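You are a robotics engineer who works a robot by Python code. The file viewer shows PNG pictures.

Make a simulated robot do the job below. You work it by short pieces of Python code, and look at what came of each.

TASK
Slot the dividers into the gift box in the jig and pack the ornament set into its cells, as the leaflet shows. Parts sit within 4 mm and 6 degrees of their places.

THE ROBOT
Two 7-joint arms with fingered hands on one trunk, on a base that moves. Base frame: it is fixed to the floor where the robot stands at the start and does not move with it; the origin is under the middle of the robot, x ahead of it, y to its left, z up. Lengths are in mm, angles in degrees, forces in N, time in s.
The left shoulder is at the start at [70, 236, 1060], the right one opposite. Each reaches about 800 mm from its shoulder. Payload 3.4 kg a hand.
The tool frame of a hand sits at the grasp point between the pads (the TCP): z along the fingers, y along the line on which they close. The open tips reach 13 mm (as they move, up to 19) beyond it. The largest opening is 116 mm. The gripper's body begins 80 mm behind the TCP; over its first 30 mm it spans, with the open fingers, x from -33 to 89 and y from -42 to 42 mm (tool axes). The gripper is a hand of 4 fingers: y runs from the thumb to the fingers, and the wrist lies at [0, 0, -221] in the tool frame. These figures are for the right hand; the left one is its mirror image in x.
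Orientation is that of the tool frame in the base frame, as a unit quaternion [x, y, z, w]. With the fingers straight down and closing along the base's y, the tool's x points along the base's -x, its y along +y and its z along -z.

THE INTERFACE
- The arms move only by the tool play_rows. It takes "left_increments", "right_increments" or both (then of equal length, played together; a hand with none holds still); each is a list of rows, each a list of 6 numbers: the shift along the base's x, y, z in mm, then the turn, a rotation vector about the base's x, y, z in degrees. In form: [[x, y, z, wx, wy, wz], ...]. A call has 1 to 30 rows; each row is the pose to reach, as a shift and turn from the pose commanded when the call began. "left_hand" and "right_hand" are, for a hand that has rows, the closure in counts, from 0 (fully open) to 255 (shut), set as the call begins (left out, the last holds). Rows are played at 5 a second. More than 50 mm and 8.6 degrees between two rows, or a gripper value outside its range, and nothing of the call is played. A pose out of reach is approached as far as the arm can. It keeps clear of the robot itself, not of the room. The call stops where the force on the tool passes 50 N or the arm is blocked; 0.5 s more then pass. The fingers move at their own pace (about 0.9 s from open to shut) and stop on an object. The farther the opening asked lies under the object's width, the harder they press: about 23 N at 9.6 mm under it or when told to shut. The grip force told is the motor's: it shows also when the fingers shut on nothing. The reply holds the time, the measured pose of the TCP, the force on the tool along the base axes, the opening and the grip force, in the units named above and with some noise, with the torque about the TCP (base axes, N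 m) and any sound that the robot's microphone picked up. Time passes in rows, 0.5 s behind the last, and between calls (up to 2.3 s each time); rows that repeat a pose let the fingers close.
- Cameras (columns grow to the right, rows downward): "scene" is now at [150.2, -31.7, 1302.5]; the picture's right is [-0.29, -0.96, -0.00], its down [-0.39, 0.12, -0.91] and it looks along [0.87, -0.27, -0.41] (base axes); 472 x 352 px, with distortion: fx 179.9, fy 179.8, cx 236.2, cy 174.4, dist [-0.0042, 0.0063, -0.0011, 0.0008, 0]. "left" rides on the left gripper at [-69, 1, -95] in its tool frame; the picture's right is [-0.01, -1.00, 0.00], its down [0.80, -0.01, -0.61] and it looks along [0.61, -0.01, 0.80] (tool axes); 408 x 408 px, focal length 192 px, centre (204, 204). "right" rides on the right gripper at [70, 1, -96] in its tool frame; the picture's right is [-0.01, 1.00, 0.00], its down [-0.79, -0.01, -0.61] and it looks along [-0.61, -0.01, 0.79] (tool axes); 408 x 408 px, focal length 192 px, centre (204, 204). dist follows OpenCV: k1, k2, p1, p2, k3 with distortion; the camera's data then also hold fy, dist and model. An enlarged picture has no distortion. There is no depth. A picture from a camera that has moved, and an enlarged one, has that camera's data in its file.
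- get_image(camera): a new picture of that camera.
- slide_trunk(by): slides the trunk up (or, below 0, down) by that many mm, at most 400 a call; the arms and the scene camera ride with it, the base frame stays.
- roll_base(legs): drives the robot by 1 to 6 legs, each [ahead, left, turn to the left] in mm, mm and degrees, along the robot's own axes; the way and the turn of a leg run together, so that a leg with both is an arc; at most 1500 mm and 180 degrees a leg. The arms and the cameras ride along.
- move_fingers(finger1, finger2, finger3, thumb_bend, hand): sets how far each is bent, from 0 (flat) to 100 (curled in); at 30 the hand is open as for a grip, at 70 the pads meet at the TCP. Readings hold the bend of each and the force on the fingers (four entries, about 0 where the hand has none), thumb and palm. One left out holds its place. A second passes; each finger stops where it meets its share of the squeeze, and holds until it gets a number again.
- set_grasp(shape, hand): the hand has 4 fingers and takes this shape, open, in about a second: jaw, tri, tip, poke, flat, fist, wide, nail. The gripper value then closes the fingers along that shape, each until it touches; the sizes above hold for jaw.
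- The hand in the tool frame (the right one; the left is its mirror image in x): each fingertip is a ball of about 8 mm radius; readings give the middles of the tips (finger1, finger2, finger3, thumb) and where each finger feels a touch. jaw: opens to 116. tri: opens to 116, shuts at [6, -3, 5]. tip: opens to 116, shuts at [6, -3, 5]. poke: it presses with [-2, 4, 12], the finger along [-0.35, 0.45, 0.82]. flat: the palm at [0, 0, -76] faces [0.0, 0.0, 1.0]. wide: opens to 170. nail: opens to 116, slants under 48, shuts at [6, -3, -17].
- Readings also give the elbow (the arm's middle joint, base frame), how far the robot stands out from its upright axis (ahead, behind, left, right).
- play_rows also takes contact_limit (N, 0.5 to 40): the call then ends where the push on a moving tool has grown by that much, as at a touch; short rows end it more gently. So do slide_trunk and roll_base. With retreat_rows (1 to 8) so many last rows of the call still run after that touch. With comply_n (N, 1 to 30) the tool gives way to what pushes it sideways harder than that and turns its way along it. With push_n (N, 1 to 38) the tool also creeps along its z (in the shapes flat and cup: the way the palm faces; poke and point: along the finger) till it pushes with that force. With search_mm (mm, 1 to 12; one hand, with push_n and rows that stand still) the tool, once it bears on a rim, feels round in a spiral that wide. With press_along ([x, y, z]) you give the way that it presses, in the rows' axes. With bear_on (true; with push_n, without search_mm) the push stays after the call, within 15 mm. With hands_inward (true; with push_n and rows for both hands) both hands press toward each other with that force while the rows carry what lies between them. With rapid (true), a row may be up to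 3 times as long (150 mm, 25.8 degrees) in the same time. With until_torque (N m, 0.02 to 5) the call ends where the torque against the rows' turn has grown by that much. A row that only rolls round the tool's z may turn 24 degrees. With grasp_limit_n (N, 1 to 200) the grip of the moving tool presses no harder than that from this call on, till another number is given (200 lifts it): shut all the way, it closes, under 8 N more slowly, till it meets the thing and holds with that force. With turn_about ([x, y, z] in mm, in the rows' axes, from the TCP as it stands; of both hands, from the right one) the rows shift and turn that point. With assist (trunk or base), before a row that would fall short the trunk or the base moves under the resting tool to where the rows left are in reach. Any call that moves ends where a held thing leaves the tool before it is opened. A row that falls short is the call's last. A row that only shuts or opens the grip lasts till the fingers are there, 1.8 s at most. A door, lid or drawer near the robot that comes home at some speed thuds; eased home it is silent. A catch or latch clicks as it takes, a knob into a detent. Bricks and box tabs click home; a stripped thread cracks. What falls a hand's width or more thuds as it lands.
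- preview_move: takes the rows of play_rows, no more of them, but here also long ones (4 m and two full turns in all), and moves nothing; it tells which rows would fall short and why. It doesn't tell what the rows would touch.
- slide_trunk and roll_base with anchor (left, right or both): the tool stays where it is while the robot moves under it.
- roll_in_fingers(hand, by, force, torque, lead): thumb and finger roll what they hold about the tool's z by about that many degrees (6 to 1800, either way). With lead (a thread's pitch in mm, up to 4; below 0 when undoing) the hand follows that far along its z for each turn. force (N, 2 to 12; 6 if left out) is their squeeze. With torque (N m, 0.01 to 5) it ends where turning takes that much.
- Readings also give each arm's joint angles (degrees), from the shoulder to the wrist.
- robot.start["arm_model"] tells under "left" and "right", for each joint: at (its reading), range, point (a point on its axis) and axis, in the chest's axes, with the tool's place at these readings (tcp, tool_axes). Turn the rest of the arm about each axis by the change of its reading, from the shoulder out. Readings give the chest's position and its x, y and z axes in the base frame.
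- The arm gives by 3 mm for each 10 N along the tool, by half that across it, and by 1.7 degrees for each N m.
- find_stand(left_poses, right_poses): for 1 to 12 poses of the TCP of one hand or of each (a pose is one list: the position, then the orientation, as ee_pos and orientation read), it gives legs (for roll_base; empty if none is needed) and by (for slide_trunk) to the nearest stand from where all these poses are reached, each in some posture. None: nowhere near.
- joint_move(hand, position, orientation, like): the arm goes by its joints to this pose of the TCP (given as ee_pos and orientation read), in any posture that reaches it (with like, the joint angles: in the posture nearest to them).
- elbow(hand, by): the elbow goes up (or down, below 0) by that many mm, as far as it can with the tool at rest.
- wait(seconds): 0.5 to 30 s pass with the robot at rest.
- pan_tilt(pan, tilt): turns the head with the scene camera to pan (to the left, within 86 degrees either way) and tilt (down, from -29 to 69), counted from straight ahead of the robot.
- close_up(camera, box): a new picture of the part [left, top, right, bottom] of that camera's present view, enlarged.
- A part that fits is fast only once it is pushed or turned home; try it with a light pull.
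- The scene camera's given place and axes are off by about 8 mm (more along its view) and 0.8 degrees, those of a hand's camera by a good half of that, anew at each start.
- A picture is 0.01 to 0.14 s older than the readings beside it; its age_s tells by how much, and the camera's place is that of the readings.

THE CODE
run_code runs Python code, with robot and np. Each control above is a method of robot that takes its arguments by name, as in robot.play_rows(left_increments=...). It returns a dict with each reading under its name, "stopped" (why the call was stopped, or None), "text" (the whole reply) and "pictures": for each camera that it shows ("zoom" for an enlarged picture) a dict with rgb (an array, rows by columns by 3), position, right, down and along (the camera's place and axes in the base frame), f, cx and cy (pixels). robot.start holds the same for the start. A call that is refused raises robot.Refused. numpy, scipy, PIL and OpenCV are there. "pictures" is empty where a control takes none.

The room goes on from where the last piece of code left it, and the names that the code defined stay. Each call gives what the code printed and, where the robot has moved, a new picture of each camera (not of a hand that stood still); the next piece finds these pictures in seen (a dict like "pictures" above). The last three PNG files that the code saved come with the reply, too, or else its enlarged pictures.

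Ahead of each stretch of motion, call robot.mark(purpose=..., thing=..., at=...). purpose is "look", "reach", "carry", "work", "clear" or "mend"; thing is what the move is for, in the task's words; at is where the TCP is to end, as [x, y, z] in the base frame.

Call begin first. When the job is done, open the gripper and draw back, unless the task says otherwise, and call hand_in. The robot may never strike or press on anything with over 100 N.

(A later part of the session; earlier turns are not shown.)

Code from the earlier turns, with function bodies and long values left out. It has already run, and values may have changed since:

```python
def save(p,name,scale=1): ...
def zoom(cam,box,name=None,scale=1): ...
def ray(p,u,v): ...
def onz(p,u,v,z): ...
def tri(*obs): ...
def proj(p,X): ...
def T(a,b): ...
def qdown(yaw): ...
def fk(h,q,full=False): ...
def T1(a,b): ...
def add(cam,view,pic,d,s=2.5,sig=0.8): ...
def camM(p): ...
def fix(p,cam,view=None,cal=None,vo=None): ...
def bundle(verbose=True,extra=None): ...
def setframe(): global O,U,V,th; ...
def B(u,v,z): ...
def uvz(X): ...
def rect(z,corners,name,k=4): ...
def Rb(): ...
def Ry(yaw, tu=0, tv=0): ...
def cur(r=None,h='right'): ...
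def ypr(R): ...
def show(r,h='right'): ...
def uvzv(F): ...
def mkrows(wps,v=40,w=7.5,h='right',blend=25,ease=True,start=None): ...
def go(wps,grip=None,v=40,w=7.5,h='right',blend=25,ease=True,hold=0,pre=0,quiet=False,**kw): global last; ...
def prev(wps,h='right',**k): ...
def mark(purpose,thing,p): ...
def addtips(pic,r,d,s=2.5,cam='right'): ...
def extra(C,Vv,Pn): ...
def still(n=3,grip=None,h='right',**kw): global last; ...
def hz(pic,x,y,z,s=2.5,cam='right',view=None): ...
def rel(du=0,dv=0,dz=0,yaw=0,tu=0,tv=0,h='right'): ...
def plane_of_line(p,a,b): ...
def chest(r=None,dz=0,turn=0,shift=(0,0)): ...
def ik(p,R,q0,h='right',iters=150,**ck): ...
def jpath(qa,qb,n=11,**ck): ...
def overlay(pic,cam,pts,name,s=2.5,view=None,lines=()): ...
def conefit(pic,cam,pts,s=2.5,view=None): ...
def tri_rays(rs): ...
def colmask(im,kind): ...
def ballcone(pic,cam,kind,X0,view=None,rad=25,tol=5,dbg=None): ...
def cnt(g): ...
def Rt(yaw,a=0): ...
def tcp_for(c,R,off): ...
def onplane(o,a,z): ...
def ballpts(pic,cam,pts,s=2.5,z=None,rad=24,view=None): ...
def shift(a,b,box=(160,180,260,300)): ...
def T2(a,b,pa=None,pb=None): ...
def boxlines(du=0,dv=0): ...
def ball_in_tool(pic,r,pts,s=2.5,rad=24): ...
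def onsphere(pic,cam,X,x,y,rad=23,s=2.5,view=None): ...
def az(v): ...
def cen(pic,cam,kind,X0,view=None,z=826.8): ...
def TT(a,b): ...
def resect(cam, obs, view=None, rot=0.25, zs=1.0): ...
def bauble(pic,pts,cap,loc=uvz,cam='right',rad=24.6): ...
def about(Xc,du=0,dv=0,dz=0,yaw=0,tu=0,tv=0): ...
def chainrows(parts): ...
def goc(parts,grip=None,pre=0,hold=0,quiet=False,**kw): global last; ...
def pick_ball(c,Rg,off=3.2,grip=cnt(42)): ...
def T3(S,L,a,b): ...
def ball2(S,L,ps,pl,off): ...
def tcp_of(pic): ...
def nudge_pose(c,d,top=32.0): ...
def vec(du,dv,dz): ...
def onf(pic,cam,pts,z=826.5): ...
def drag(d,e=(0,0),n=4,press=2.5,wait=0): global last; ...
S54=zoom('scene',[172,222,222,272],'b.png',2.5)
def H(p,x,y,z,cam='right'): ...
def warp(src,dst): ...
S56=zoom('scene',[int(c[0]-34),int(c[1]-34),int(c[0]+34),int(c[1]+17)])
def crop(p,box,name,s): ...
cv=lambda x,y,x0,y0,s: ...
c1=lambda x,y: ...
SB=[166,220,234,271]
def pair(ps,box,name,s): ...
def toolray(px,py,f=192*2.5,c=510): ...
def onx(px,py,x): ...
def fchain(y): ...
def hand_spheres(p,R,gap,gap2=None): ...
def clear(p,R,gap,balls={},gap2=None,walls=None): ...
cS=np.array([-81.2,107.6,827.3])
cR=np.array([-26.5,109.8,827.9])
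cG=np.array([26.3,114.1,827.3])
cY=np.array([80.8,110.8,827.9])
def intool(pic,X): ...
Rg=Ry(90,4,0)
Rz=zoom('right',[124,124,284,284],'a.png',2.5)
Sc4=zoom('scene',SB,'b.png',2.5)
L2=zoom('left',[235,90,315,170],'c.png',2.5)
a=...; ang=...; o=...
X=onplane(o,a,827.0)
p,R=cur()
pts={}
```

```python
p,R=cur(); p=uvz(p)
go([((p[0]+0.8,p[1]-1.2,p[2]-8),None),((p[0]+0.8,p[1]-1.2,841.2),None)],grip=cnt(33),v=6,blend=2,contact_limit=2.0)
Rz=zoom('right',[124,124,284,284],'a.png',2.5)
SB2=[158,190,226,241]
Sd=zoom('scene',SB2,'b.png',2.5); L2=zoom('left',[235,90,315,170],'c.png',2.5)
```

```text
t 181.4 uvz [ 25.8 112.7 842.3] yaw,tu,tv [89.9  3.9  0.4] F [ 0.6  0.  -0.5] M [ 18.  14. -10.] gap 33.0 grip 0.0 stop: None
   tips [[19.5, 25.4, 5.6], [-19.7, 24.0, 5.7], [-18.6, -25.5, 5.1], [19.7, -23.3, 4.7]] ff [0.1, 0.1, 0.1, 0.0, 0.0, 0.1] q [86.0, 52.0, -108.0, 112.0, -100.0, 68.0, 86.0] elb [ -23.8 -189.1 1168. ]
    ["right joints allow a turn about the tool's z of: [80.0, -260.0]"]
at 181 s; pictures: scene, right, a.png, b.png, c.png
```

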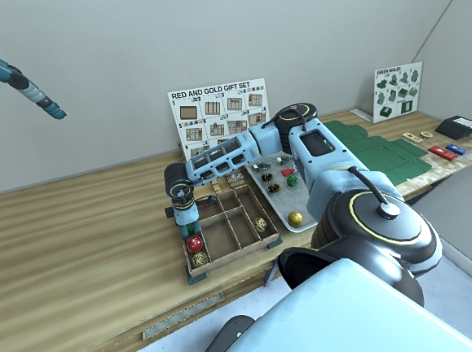

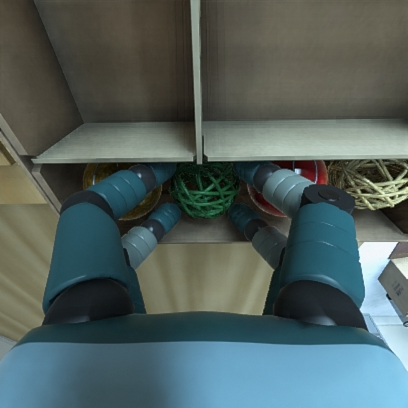

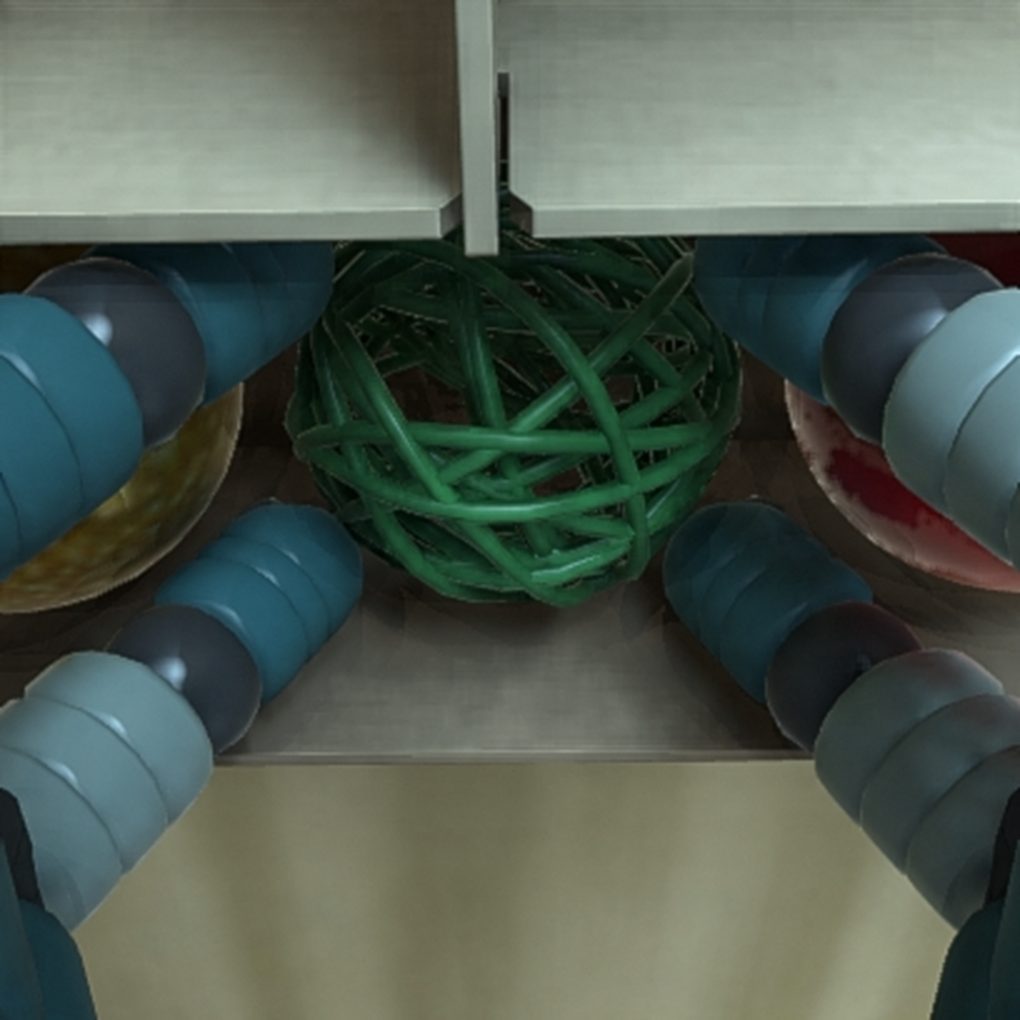

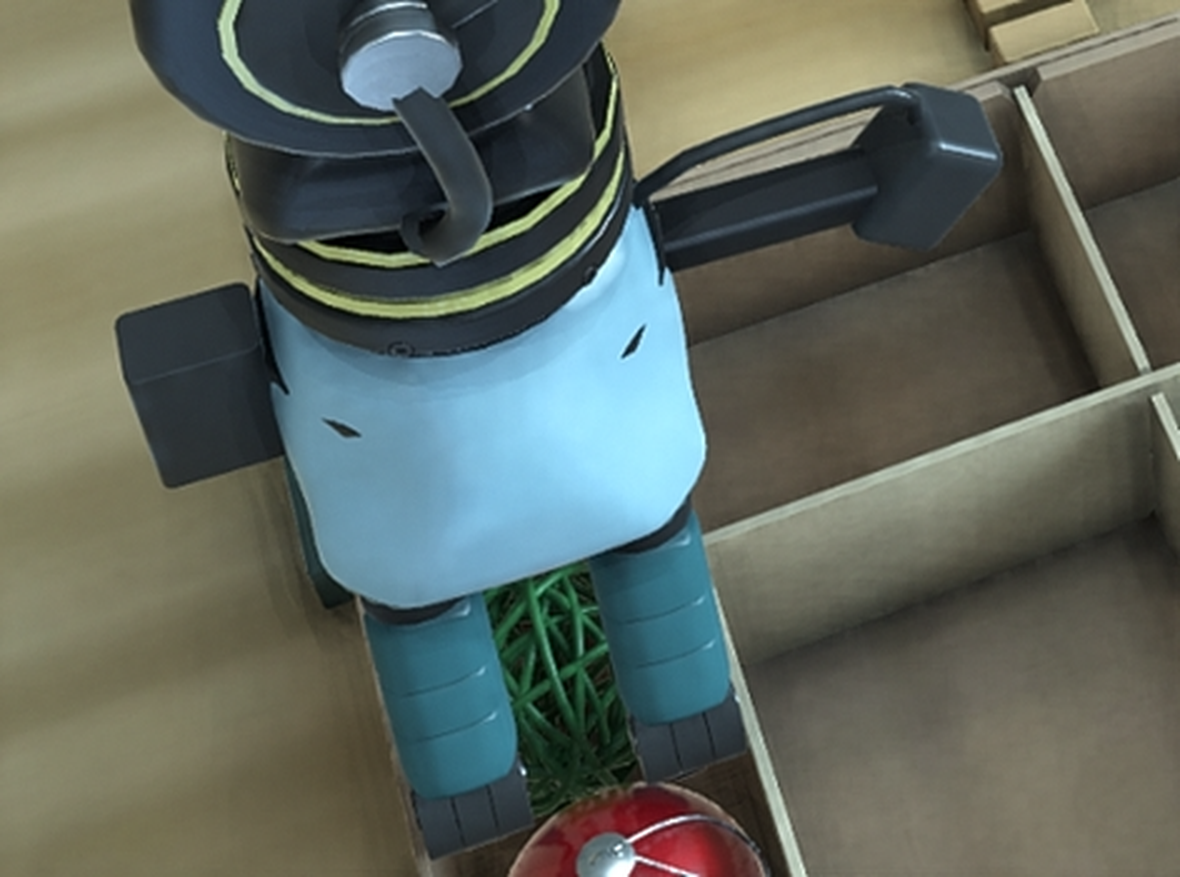

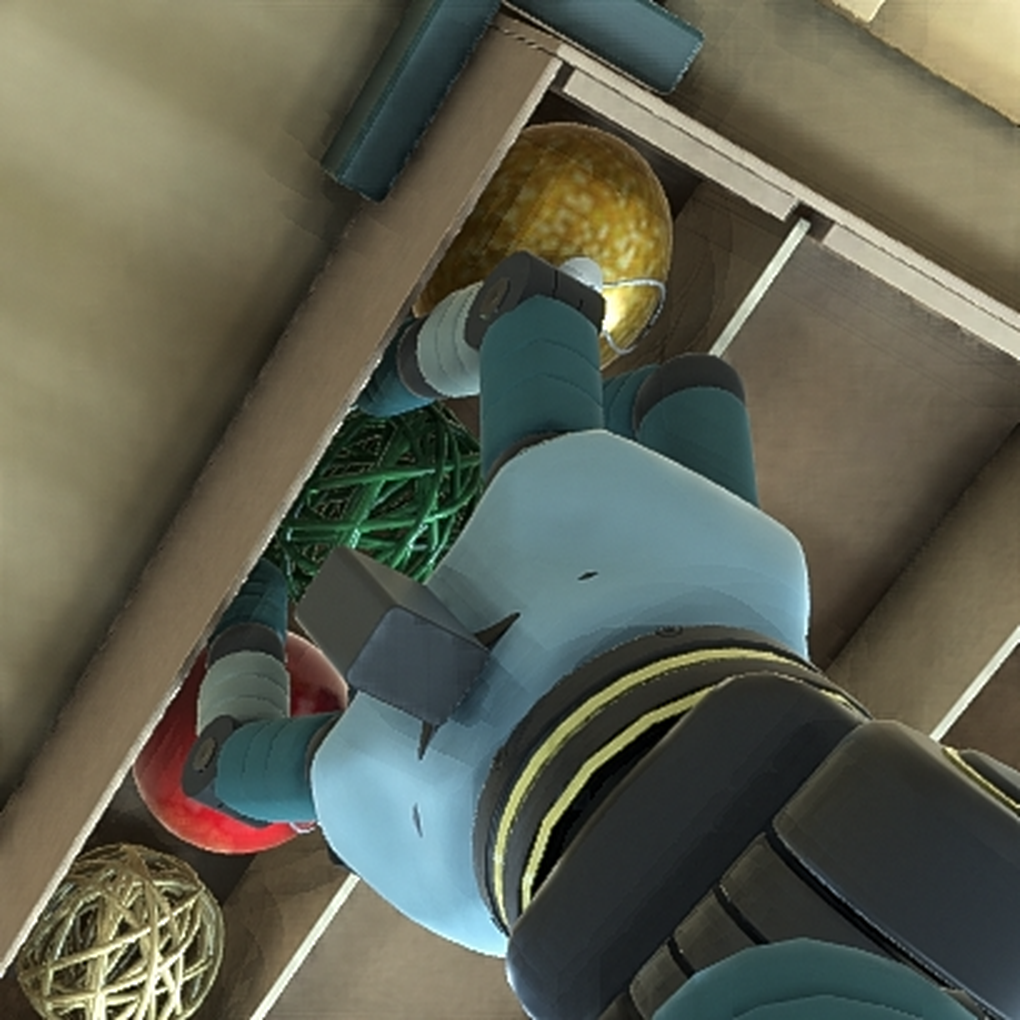

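```python
go([(rel(dz=-1.2)[0],None)],grip=255,hold=1,grasp_limit_n=1.5)
Rz2=zoom('right',[124,124,284,284],'a.png',2.5)
last=robot.play_rows(right_increments=[vec(0,-0.3,2.2),vec(0,-1.8,3.5),vec(0,-3.0,3.2),vec(0,-3.0,1.5)]); show(last)
Rz3=zoom('right',[124,124,284,284],'b.png',2.5)
L3=zoom('left',[235,90,315,170]); pair([L2,L3],(70,110,260,290),'c.png',4)
```

```text
t 182.2 uvz [ 25.9 114.2 840.4] yaw,tu,tv [89.9  4.   0.3] F [ 0.1 -0.5  2.6] M [ -4. -31.   0.] gap 28.2 grip 1.6 stop: None
   tips [[19.7, 21.3, 5.5], [-18.6, 22.6, 4.8], [-18.3, -21.5, 3.8], [19.6, -22.2, 5.4]] ff [1.6, 2.5, 1.2, 0.0, 2.5, 0.0] q [85.0, 52.0, -108.0, 112.0, -100.0, 67.0, 86.0] elb [ -23.6 -186.5 1162.8]
    ["right joints allow a turn about the tool's z of: [80.0, -260.0]", 'right_touch: [[15.5, 15.9, 7.2], [-13.4, 18.7, 7.0], [-14.3, -17.8, 6.9], [15.8, -17.3, 7.6]]']
t 183.2 uvz [ 25.6 109.7 842.2] yaw,tu,tv [89.9  4.   0.3] F [-0.6  1.3  2.1] M [  2. -10.   0.] gap 27.5 grip 1.4 stop: None
   tips [[18.9, 20.8, 3.5], [-19.3, 21.7, 4.4], [-18.0, -21.3, 3.8], [19.1, -20.2, 4.0]] ff [1.0, 1.6, 0.8, 0.0, 1.7, 0.1] q [86.0, 53.0, -108.0, 112.0, -100.0, 68.0, 86.0] elb [ -23.4 -190.8 1166.5]
    ["right joints allow a turn about the tool's z of: [80.0, -260.0]", 'right_touch: [[15.1, 16.4, 6.1], [-14.8, 18.5, 7.3], [-13.0, -15.8, 6.9], [14.6, -16.9, 7.2]]']
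at 183 s; pictures: scene, right, a.png, b.png, c.png
```

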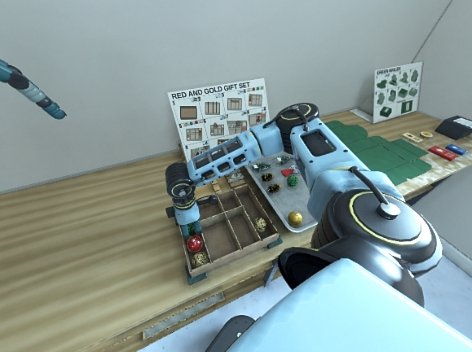

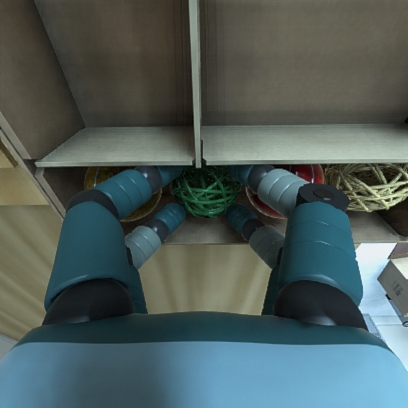

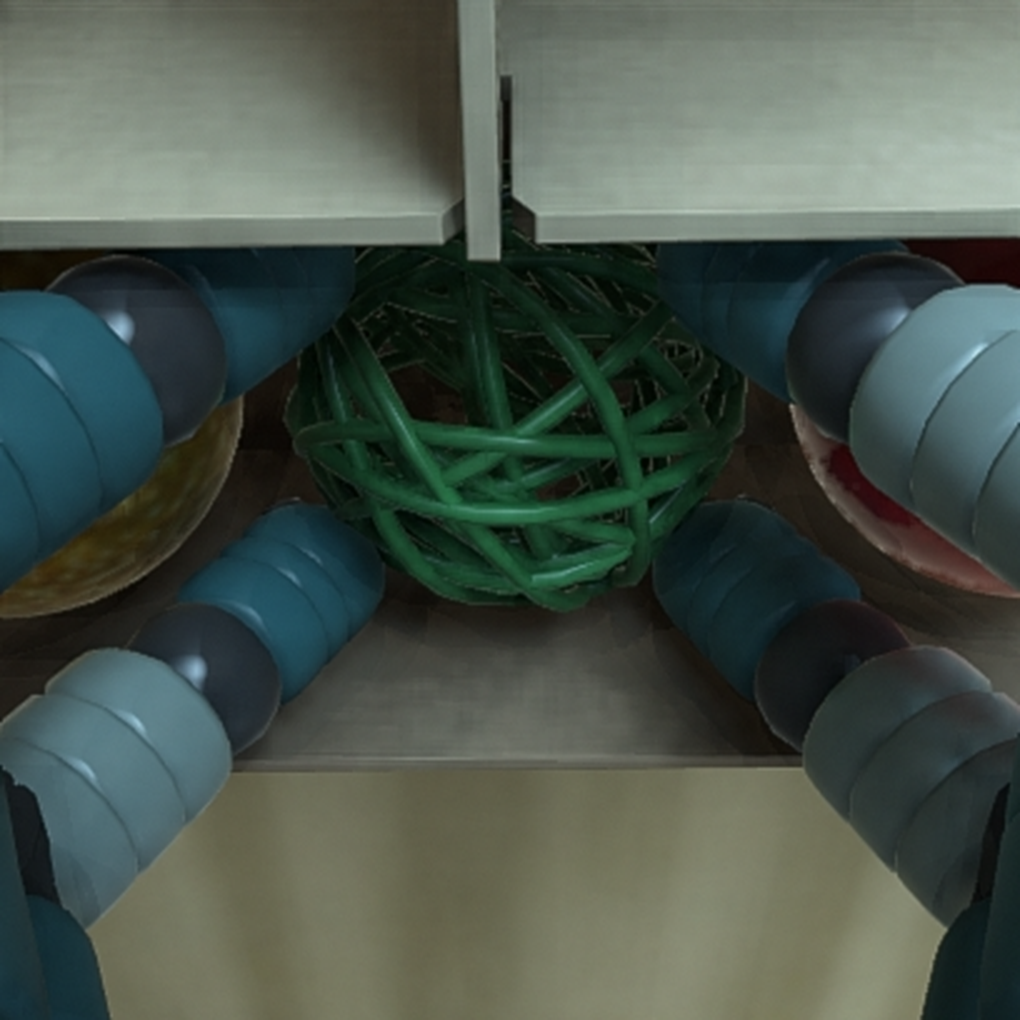

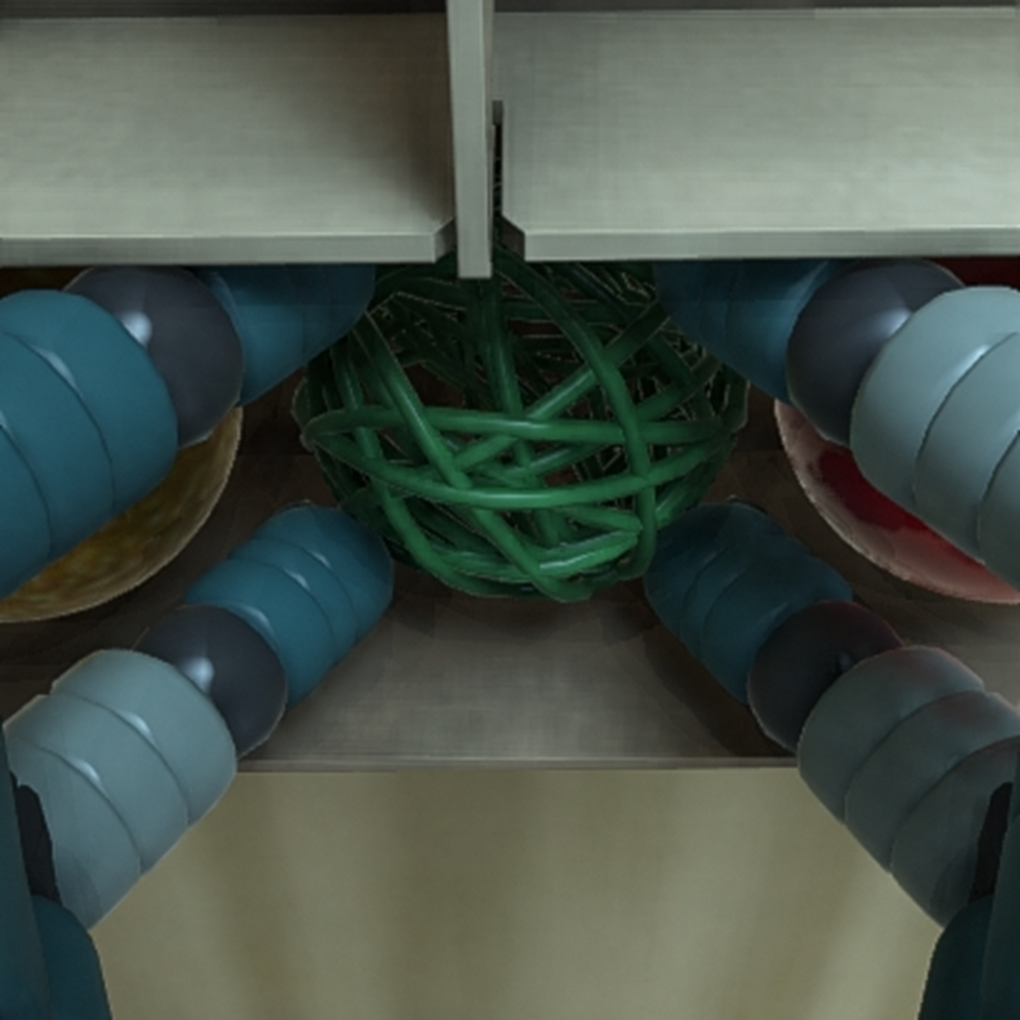

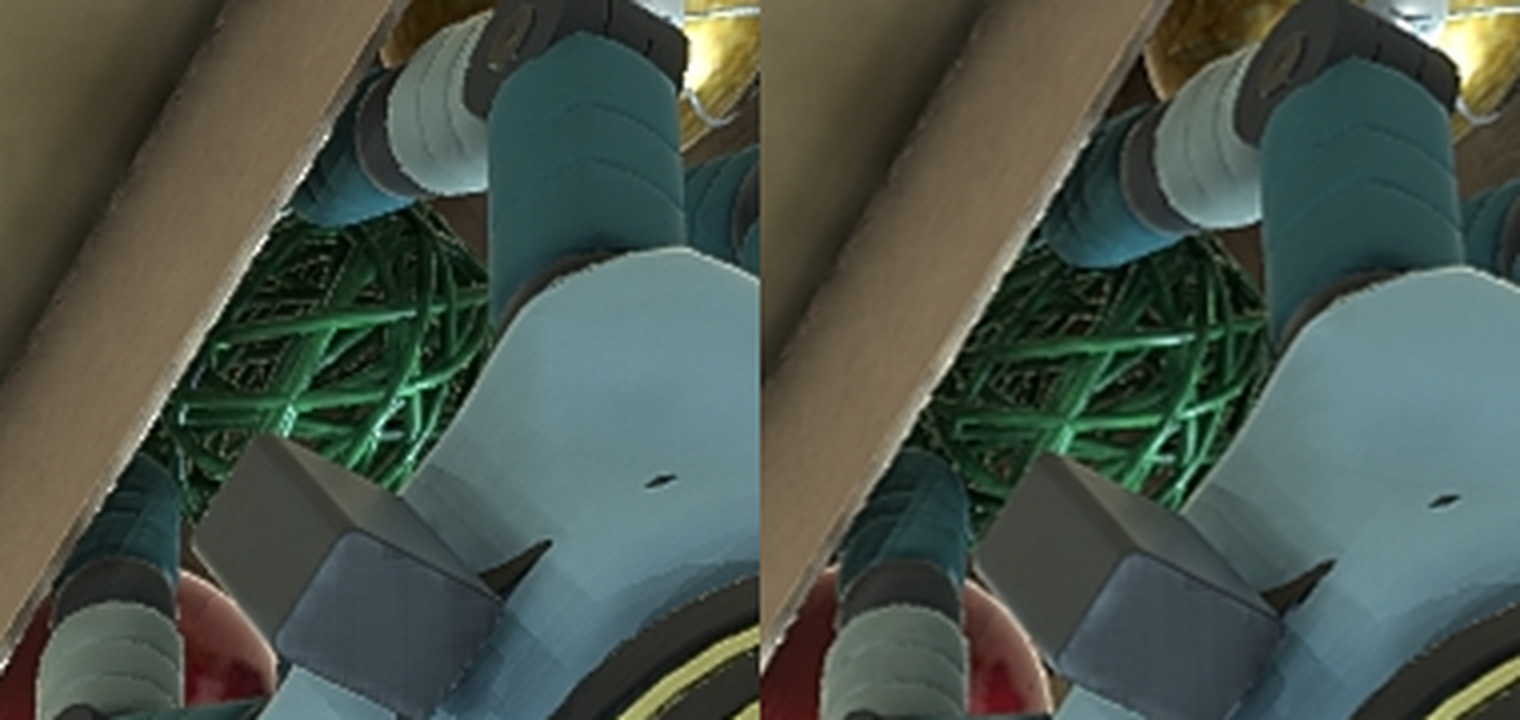

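```python
p,R=cur(); p=uvz(p)
Rg=Ry(90,-3,15)
mark('mend','straw ball, left column',(-78,110,846))
goc([([((p[0]+0.7,p[1]+1.2,p[2]+4),None),((p[0]+0.7,p[1]+1.2,p[2]+28),None)],dict(v=10,blend=2)),([((5,111,880),None),((-62,110.3,880),Rg),((-77.3,110,866),Rg)],dict(v=22,blend=8))],grip=cnt(32),pre=1)
Rz=zoom('right',[124,124,284,284],'a.png',2.5)
Sc=zoom('scene',SB,'b.png',2.5); L2=zoom('left',[235,90,315,170],'c.png',2.5)
```

```text
t 186.8 uvz [-77.6 111.9 865.3] yaw,tu,tv [89.2 -2.9 14.8] F [-1.2 -0.3 -0.2] M [-10.  -2. -20.] gap 32.7 grip 0.0 stop: None
   tips [[19.8, 24.7, 4.4], [-19.3, 23.5, 5.0], [-19.4, -24.3, 3.9], [19.0, -24.1, 3.9]] ff [0.1, 0.1, 0.0, 0.1, 0.1, 0.0] q [86.0, 49.0, -106.0, 119.0, -87.0, 76.0, 93.0] elb [ -18.3 -172.2 1167.3]
    ["right joints allow a turn about the tool's z of: [80.0, -260.0]"]
at 187 s; pictures: scene, right, a.png, b.png, c.png
```

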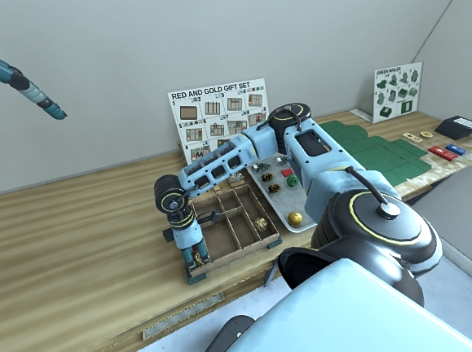

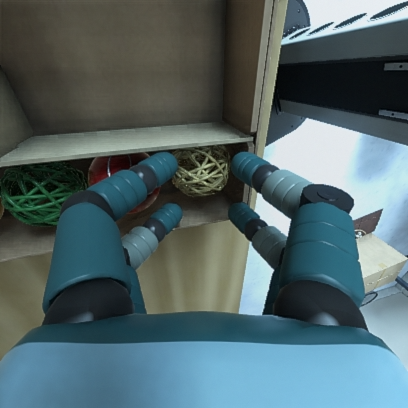

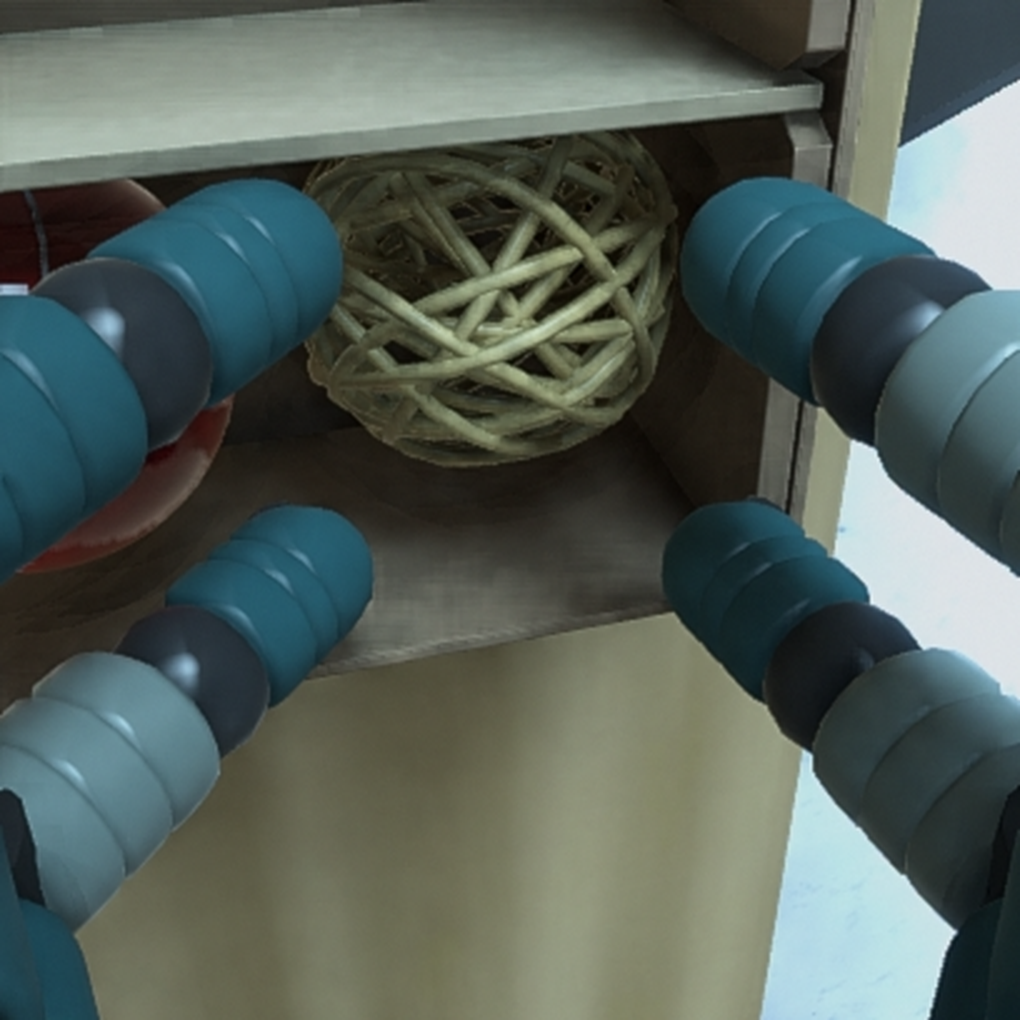

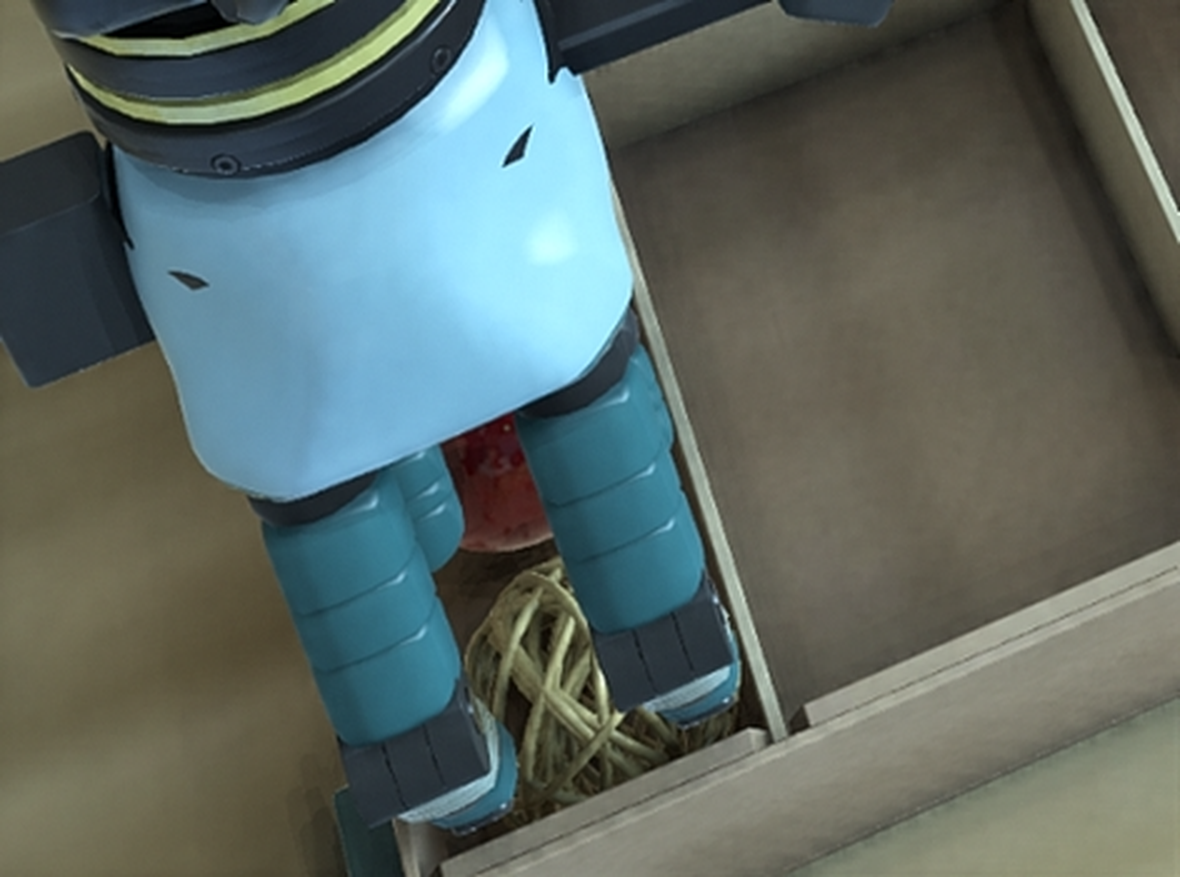

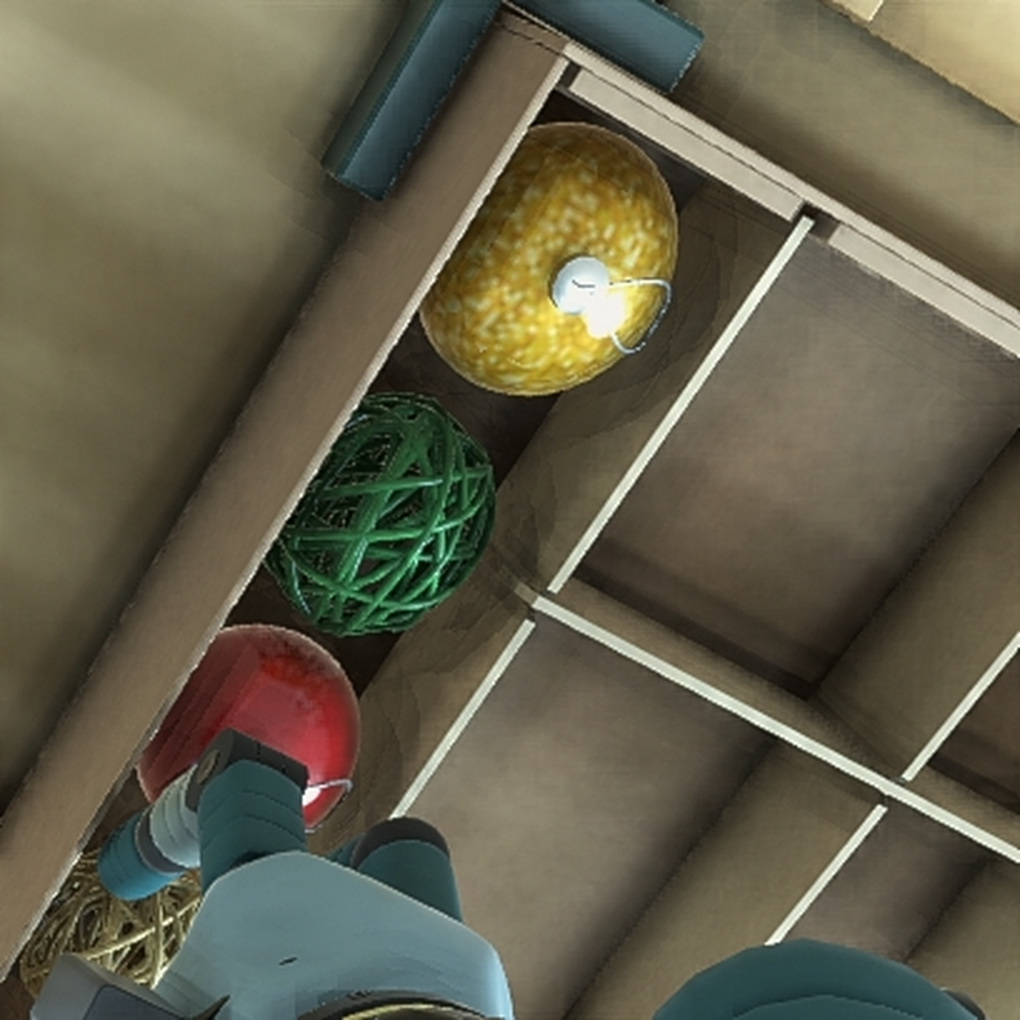

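```python
locL=resect('left',[(L2,537,601,(29.3,80.7,853.8)),(L2,895,790,(29.3,-13.7,853.8)),(L2,806,222,(None,80.7,853.8)),(L2,400,815,(None,80.7,853.8)),(L2,565,41,(113.2,141.5,855.2)),(L2,1003,660,(None,-13.7,853.8)),(L2,782,930,(None,-13.7,853.8))])
o,a,ang=conefit(L2,'left',[(385,392),(430,396),(475,435),(495,490),(488,545),(450,600),(405,632),(345,636),(300,615),(268,565)]); X=onplane(o,a,827.5); print('green',np.round(locL(X),1),round(np.linalg.norm(X-o)*np.sin(ang),1))
o,a,ang=conefit(Rz,'right',[(304,190),(325,160),(307,360),(335,402),(400,452),(470,466),(560,452),(620,418),(660,360),(676,290),(676,215),(655,160),(630,135)])
X=onplane(o,a,827.0); print('ball',np.round(uvz(X),1),np.linalg.norm(X-o)*np.sin(ang),intool(Rz,X),'tcp',uvz(tcp_of(Rz)[0]))
print('d1 far',H(Rz,0,193,853.8),H(Rz,820,108,853.8),'liner',H(Rz,794,152,854.2),H(Rz,758,490,854.2))
for tau,h in ((15,16),(15,17),(14,16)):
    Rg=Ry(90,-3,tau); y=np.sqrt(32.1**2-19**2-h*h); pg=np.array(tcp_for(cS+[-0.3,0,-0.5],Rg,[0,0,h+4.6]))
    print(tau,h,'gap %.1f'%(2*y-16),np.round(pg,1),clear(pg,Rg,2*y-16+1,{'red':(cR,24.6)}))
```

```text
box offset [-0.43, 1.28, -0.1, 0.01, 0.0, 0.06] rms 0.92
green [ 26.  112.  827.6] 24.2
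ball [-84.2 105.8 827. ] 23.902540790583213 [ 2.8 -3.6 39.9] tcp [-77.5 110.5 866.4]
d1 far [-35.5  80.7 853.8] [-112.4   80.6  853.8] liner [-110.    84.6  854.2] [-110.1  125.   854.2]
15 16 gap 24.7 [-76.2 108.7 846.7] {'frontliner': -1.8, 'red': -1.0, 'd1': -0.5, 'frontwall': 1.5, 'leftwall': 1.9}
15 17 gap 23.0 [-75.9 108.7 847.6] {'frontliner': -0.6, 'd1': -0.4, 'red': -0.1, 'leftwall': 2.0, 'frontwall': 2.7}
14 16 gap 24.7 [-76.5 108.7 846.8] {'frontliner': -2.4, 'd1': -0.5, 'red': -0.4, 'frontwall': 0.8, 'leftwall': 2.0}
at 187 s; pictures: none, as the robot has not moved
```

```python
p,R=cur(); p=uvz(p)
go([((p[0]-2.2,p[1],p[2]-4),Ry(90,-3,15)),((p[0]-2.2,p[1],p[2]-21.0),None)],grip=cnt(24),v=5,blend=2,pre=1,contact_limit=1.5)
Rz=zoom('right',[124,124,284,284],'a.png',2.5)
Sc=zoom('scene',SB,'b.png',2.5); L3=zoom('left',[235,90,315,170]); pair([L2,L3],(0,220,200,408),'c.png',4)
```

```text
t 189.3 uvz [-78.1 110.6 846.7] yaw,tu,tv [89.7 -2.9 14.8] F [ 0.9 -0.8  0.6] M [-43.  12.  20.] gap 24.0 grip 0.1 stop: stopped in row 7 (right hand): the force on the tool changed by as much as was asked; the commanded pose now lies on the row's line, as far along as the tool got
   tips [[18.5, 19.9, 4.3], [-18.7, 18.8, 4.3], [-18.8, -20.4, 4.9], [18.9, -20.7, 4.7]] ff [0.4, 1.5, 0.0, 0.1, 0.3, 0.0] q [83.0, 48.0, -107.0, 118.0, -89.0, 74.0, 92.0] elb [ -14.8 -166.8 1158.5]
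    ["right joints allow a turn about the tool's z of: [80.0, -260.0]", "stopped in row 7 (right hand): the force on the tool changed by as much as was asked; the commanded pose now lies on the row's line, as far along as the tool got", 'right_touch: [[18.4, 28.8, 2.8], [-17.7, 27.0, 1.5], -, [12.9, -16.2, 7.8]]']
at 190 s; pictures: scene, right, a.png, b.png, c.png
```

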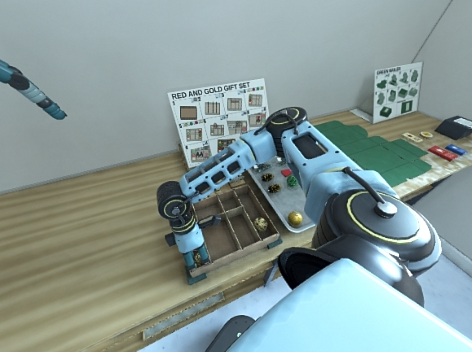

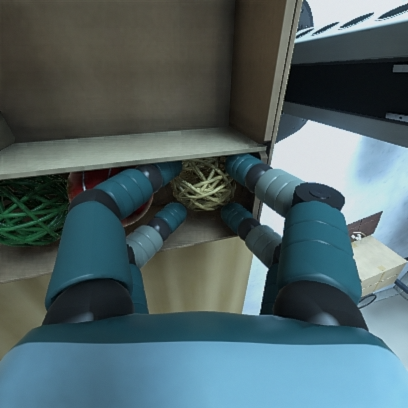

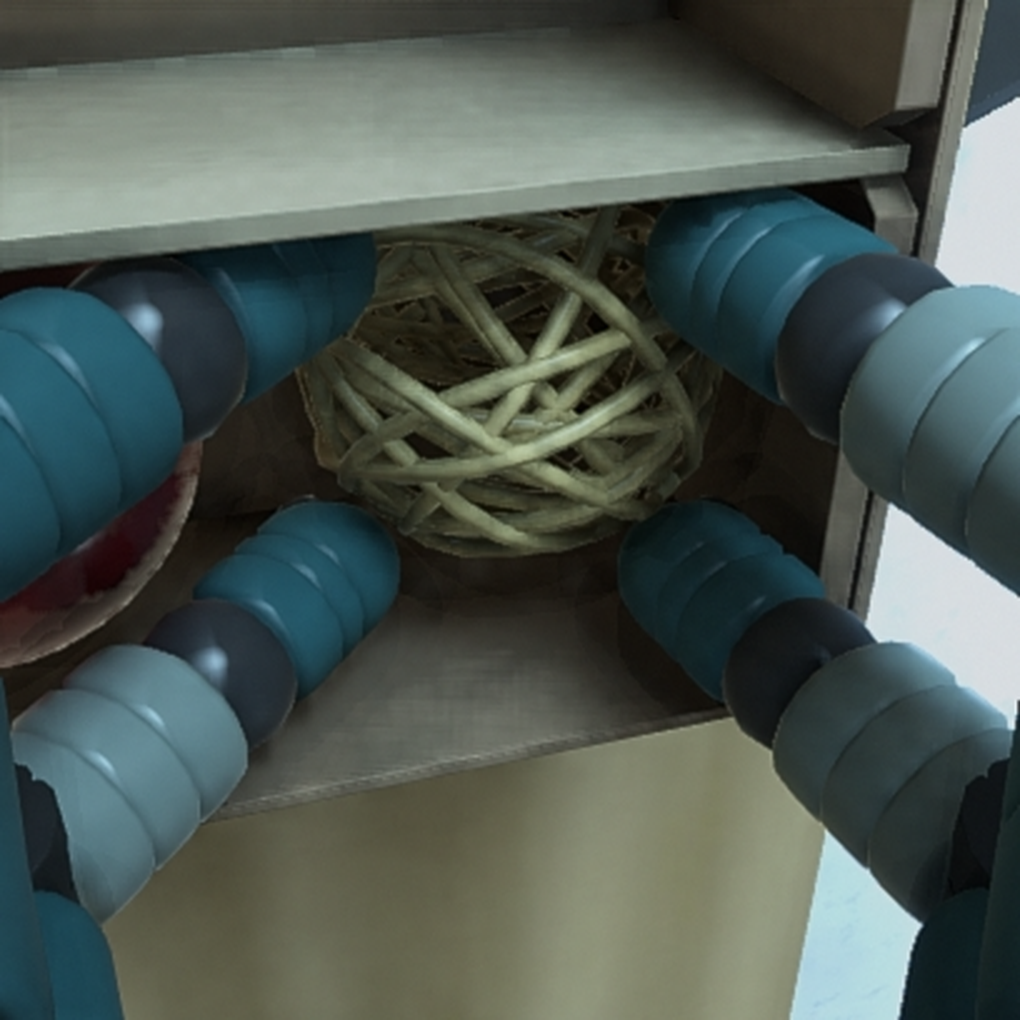

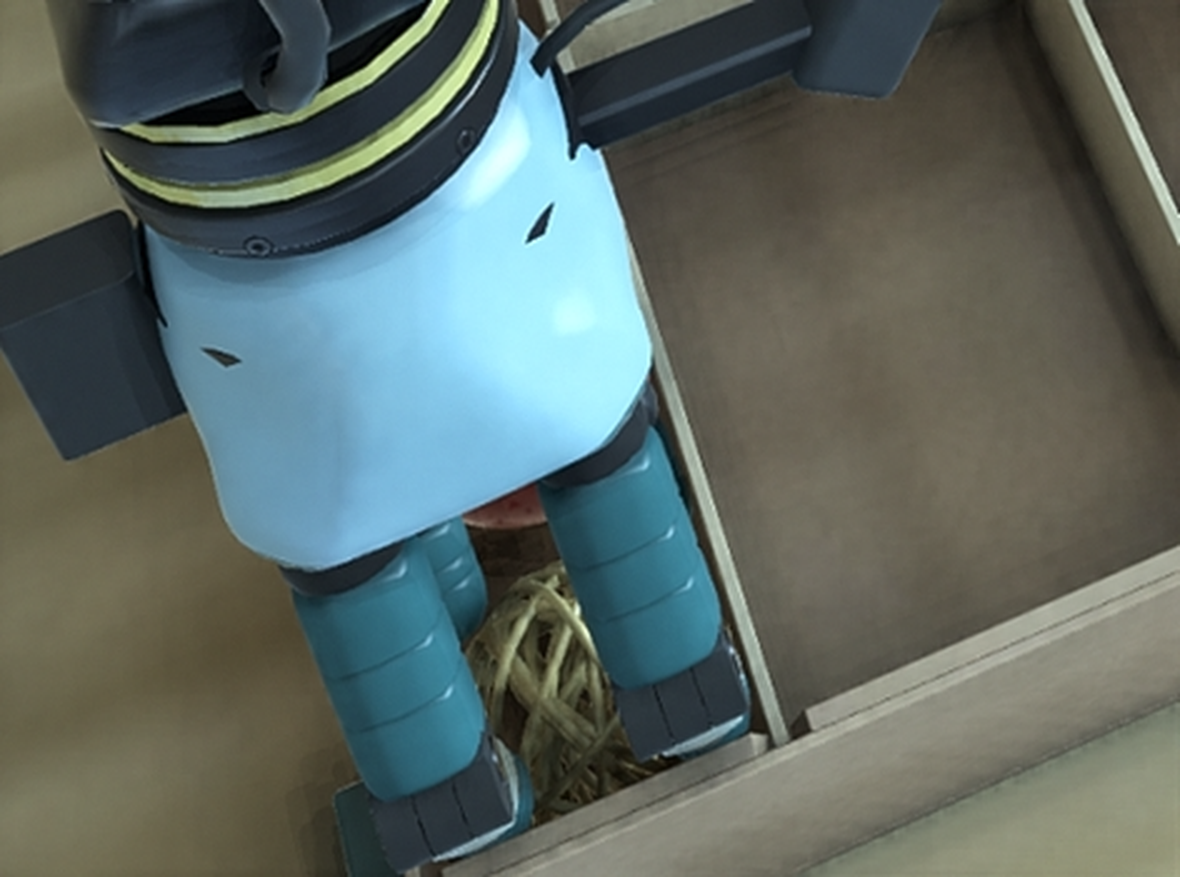

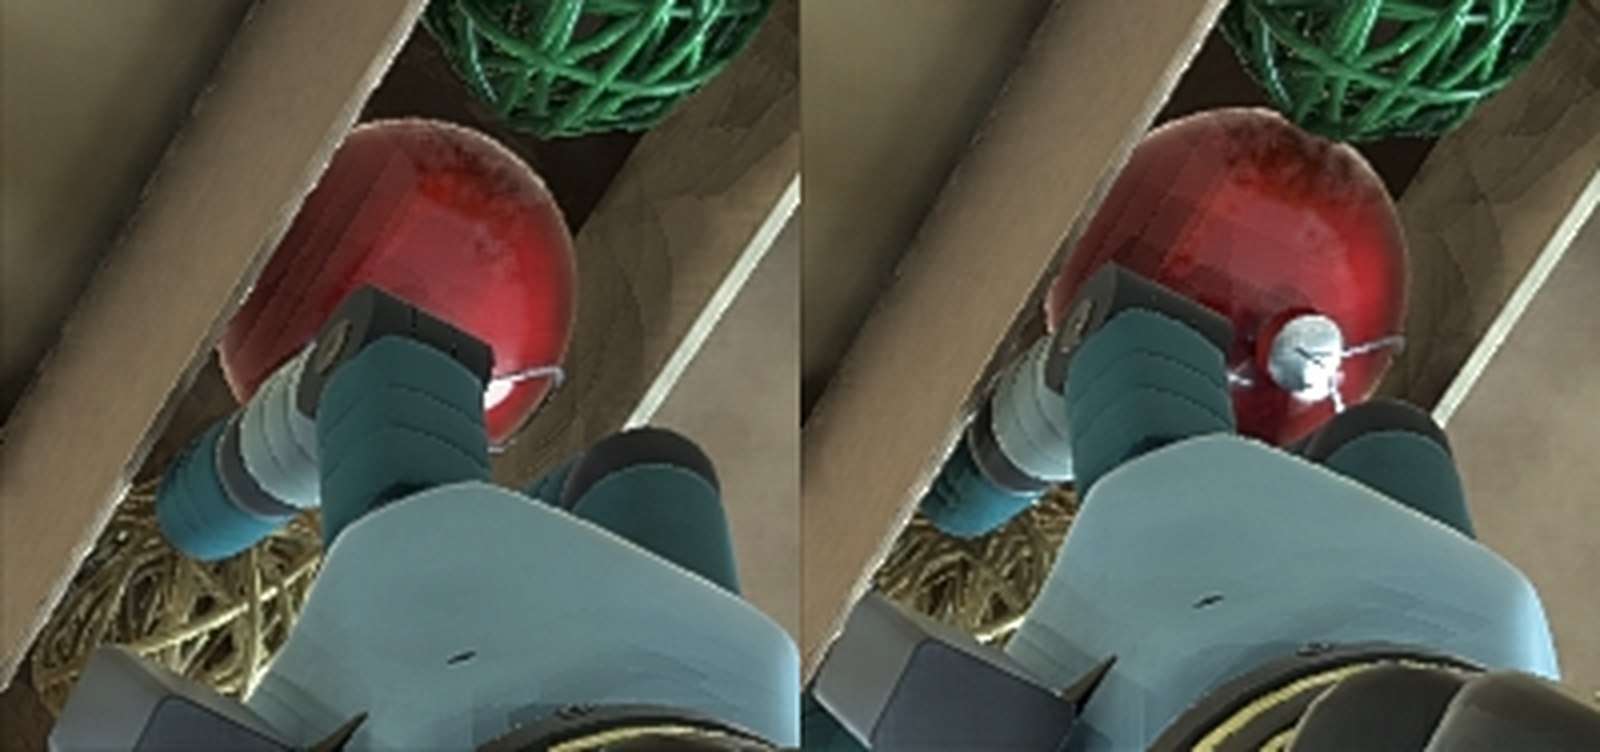

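```python
o,a,ang=conefit(Rz,'right',[(299,375),(320,465),(365,505),(430,545),(490,558),(560,550),(630,525),(685,475),(708,430),(720,380)])
X=onplane(o,a,827.0); print('ball',np.round(uvz(X),1),np.linalg.norm(X-o)*np.sin(ang),intool(Rz,X),'tcp',uvz(tcp_of(Rz)[0]))
print('d1 far',H(Rz,0,272,853.8),H(Rz,905,170,853.8),'liner',H(Rz,876,230,854.2),H(Rz,820,570,854.2))
o,a,ang=conefit(L3,'left',[(x/4*2.5+0,(y/4+220)*2.5) for x,y in [(350,128),(430,106),(500,120),(560,165),(598,220),(608,280),(595,350),(250,330)]]); X=onplane(o,a,827.9); print('red',np.round(locL(X),1),round(np.linalg.norm(X-o)*np.sin(ang),1))
cR2=locL(X)
for tau,h in ((15,18.5),(18,17),(20,15.5),(22,14.5)):
    Rg=Ry(90,-3,tau); y=np.sqrt(32.1**2-19**2-h*h); pg=np.array(tcp_for(cS+[-0.5,0,-0.5],Rg,[0,0,h+4.6]))
    print(tau,h,'gap %.1f'%(2*y-16),np.round(pg,1),clear(pg,Rg,2*y-16+1,{'red':(cR2,24.6)}))
```

```text
ball [-84.3 106.8 827. ] 23.625364761193854 [ 3.2 -0.7 21.3] tcp [-79.6 111.  847.6]
d1 far [-38.8  81.2 853.8] [-113.    80.8  853.8] liner [-110.9   85.8  854.2] [-110.8  123.2  854.2]
red [-23.3 106.6 828. ] 24.4
15 18.5 gap 20.2 [-75.7 108.8 849.1] {'d1': -0.3, 'frontliner': 1.1, 'leftwall': 2.1, 'red': 3.6, 'frontwall': 4.3}
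18 17 gap 23.0 [-75.  108.7 847.3] {'d1': -0.5, 'red': 0.1, 'frontliner': 1.1, 'leftwall': 1.7, 'frontwall': 4.4}
20 15.5 gap 25.4 [-74.8 108.6 845.7] {'red': -2.6, 'd1': -0.6, 'frontliner': 0.6, 'leftwall': 1.3, 'frontwall': 3.9}
22 14.5 gap 26.9 [-74.5 108.6 844.5] {'red': -4.8, 'd1': -0.7, 'frontliner': 0.7, 'leftwall': 1.0, 'frontwall': 4.1}
at 190 s; pictures: none, as the robot has not moved
```

```python
p,R=cur()
Xc=p+R.apply([0,0,22.])
go([about(Xc,du=0.2,dz=-0.8,tv=3.5)],quiet=True)
still(2,255,grasp_limit_n=1.0)
Rz2=zoom('right',[124,124,284,284],'a.png',2.5)
last=robot.play_rows(right_increments=[vec(0.3,0.3,3.5),vec(0.8,2.4,6.0),vec(1.0,3.3,6.5),vec(1.0,3.3,5.0)]); show(last)
Rz3=zoom('right',[124,124,284,284],'b.png',2.5)
Sc3=zoom('scene',SB); pair([Sc,Sc3],(150,200,330,351),'c.png',4)
```

```text
t 191.6 uvz [-77.7 111.7 846.5] yaw,tu,tv [89.8 -3.2 18.4] F [-0.3 -0.2  0.5] M [-2. 10. 10.] gap 23.9 grip 1.0 stop: None
   tips [[19.2, 20.1, 5.6], [-18.8, 20.8, 5.1], [-19.2, -18.7, 5.9], [18.6, -20.0, 3.6]] ff [1.2, 0.7, 1.0, 0.0, 0.8, 0.0] q [82.0, 48.0, -106.0, 115.0, -85.0, 75.0, 89.0] elb [ -18.6 -165.9 1154.5]
    ["right joints allow a turn about the tool's z of: [80.0, -260.0]", 'right_mean force: [0.06, 0.2, 1.07]', 'right_touch: [[15.5, 15.3, 7.9], [-15.0, 14.7, 6.8], [-14.3, -15.2, 9.0], [13.7, -15.7, 7.8]]']
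t 192.7 uvz [-76.5 111.7 850.7] yaw,tu,tv [89.8 -3.2 18.4] F [-0.6 -1.7  1.1] M [-14.  18.   0.] gap 16.0 grip 0.0 stop: stopped in row 4 (right hand): the held thing left the tool; the commanded pose is now the measured one
   tips [[19.4, 14.2, 4.3], [-19.5, 15.6, 3.8], [-19.2, -14.9, 4.0], [19.1, -15.2, 3.7]] ff [1.3, 0.1, 0.8, 0.0, 0.6, 0.0] q [83.0, 48.0, -106.0, 115.0, -85.0, 76.0, 89.0] elb [ -19.2 -164.2 1152.9]
    ["right joints allow a turn about the tool's z of: [80.0, -260.0]", 'stopped in row 4 (right hand): the held thing left the tool; the commanded pose is now the measured one', 'right_touch: [[14.0, 13.9, 11.2], -, [-14.2, -14.6, 13.2], [14.8, -13.6, 11.0]]']
at 193 s; pictures: scene, right, a.png, b.png, c.png
```

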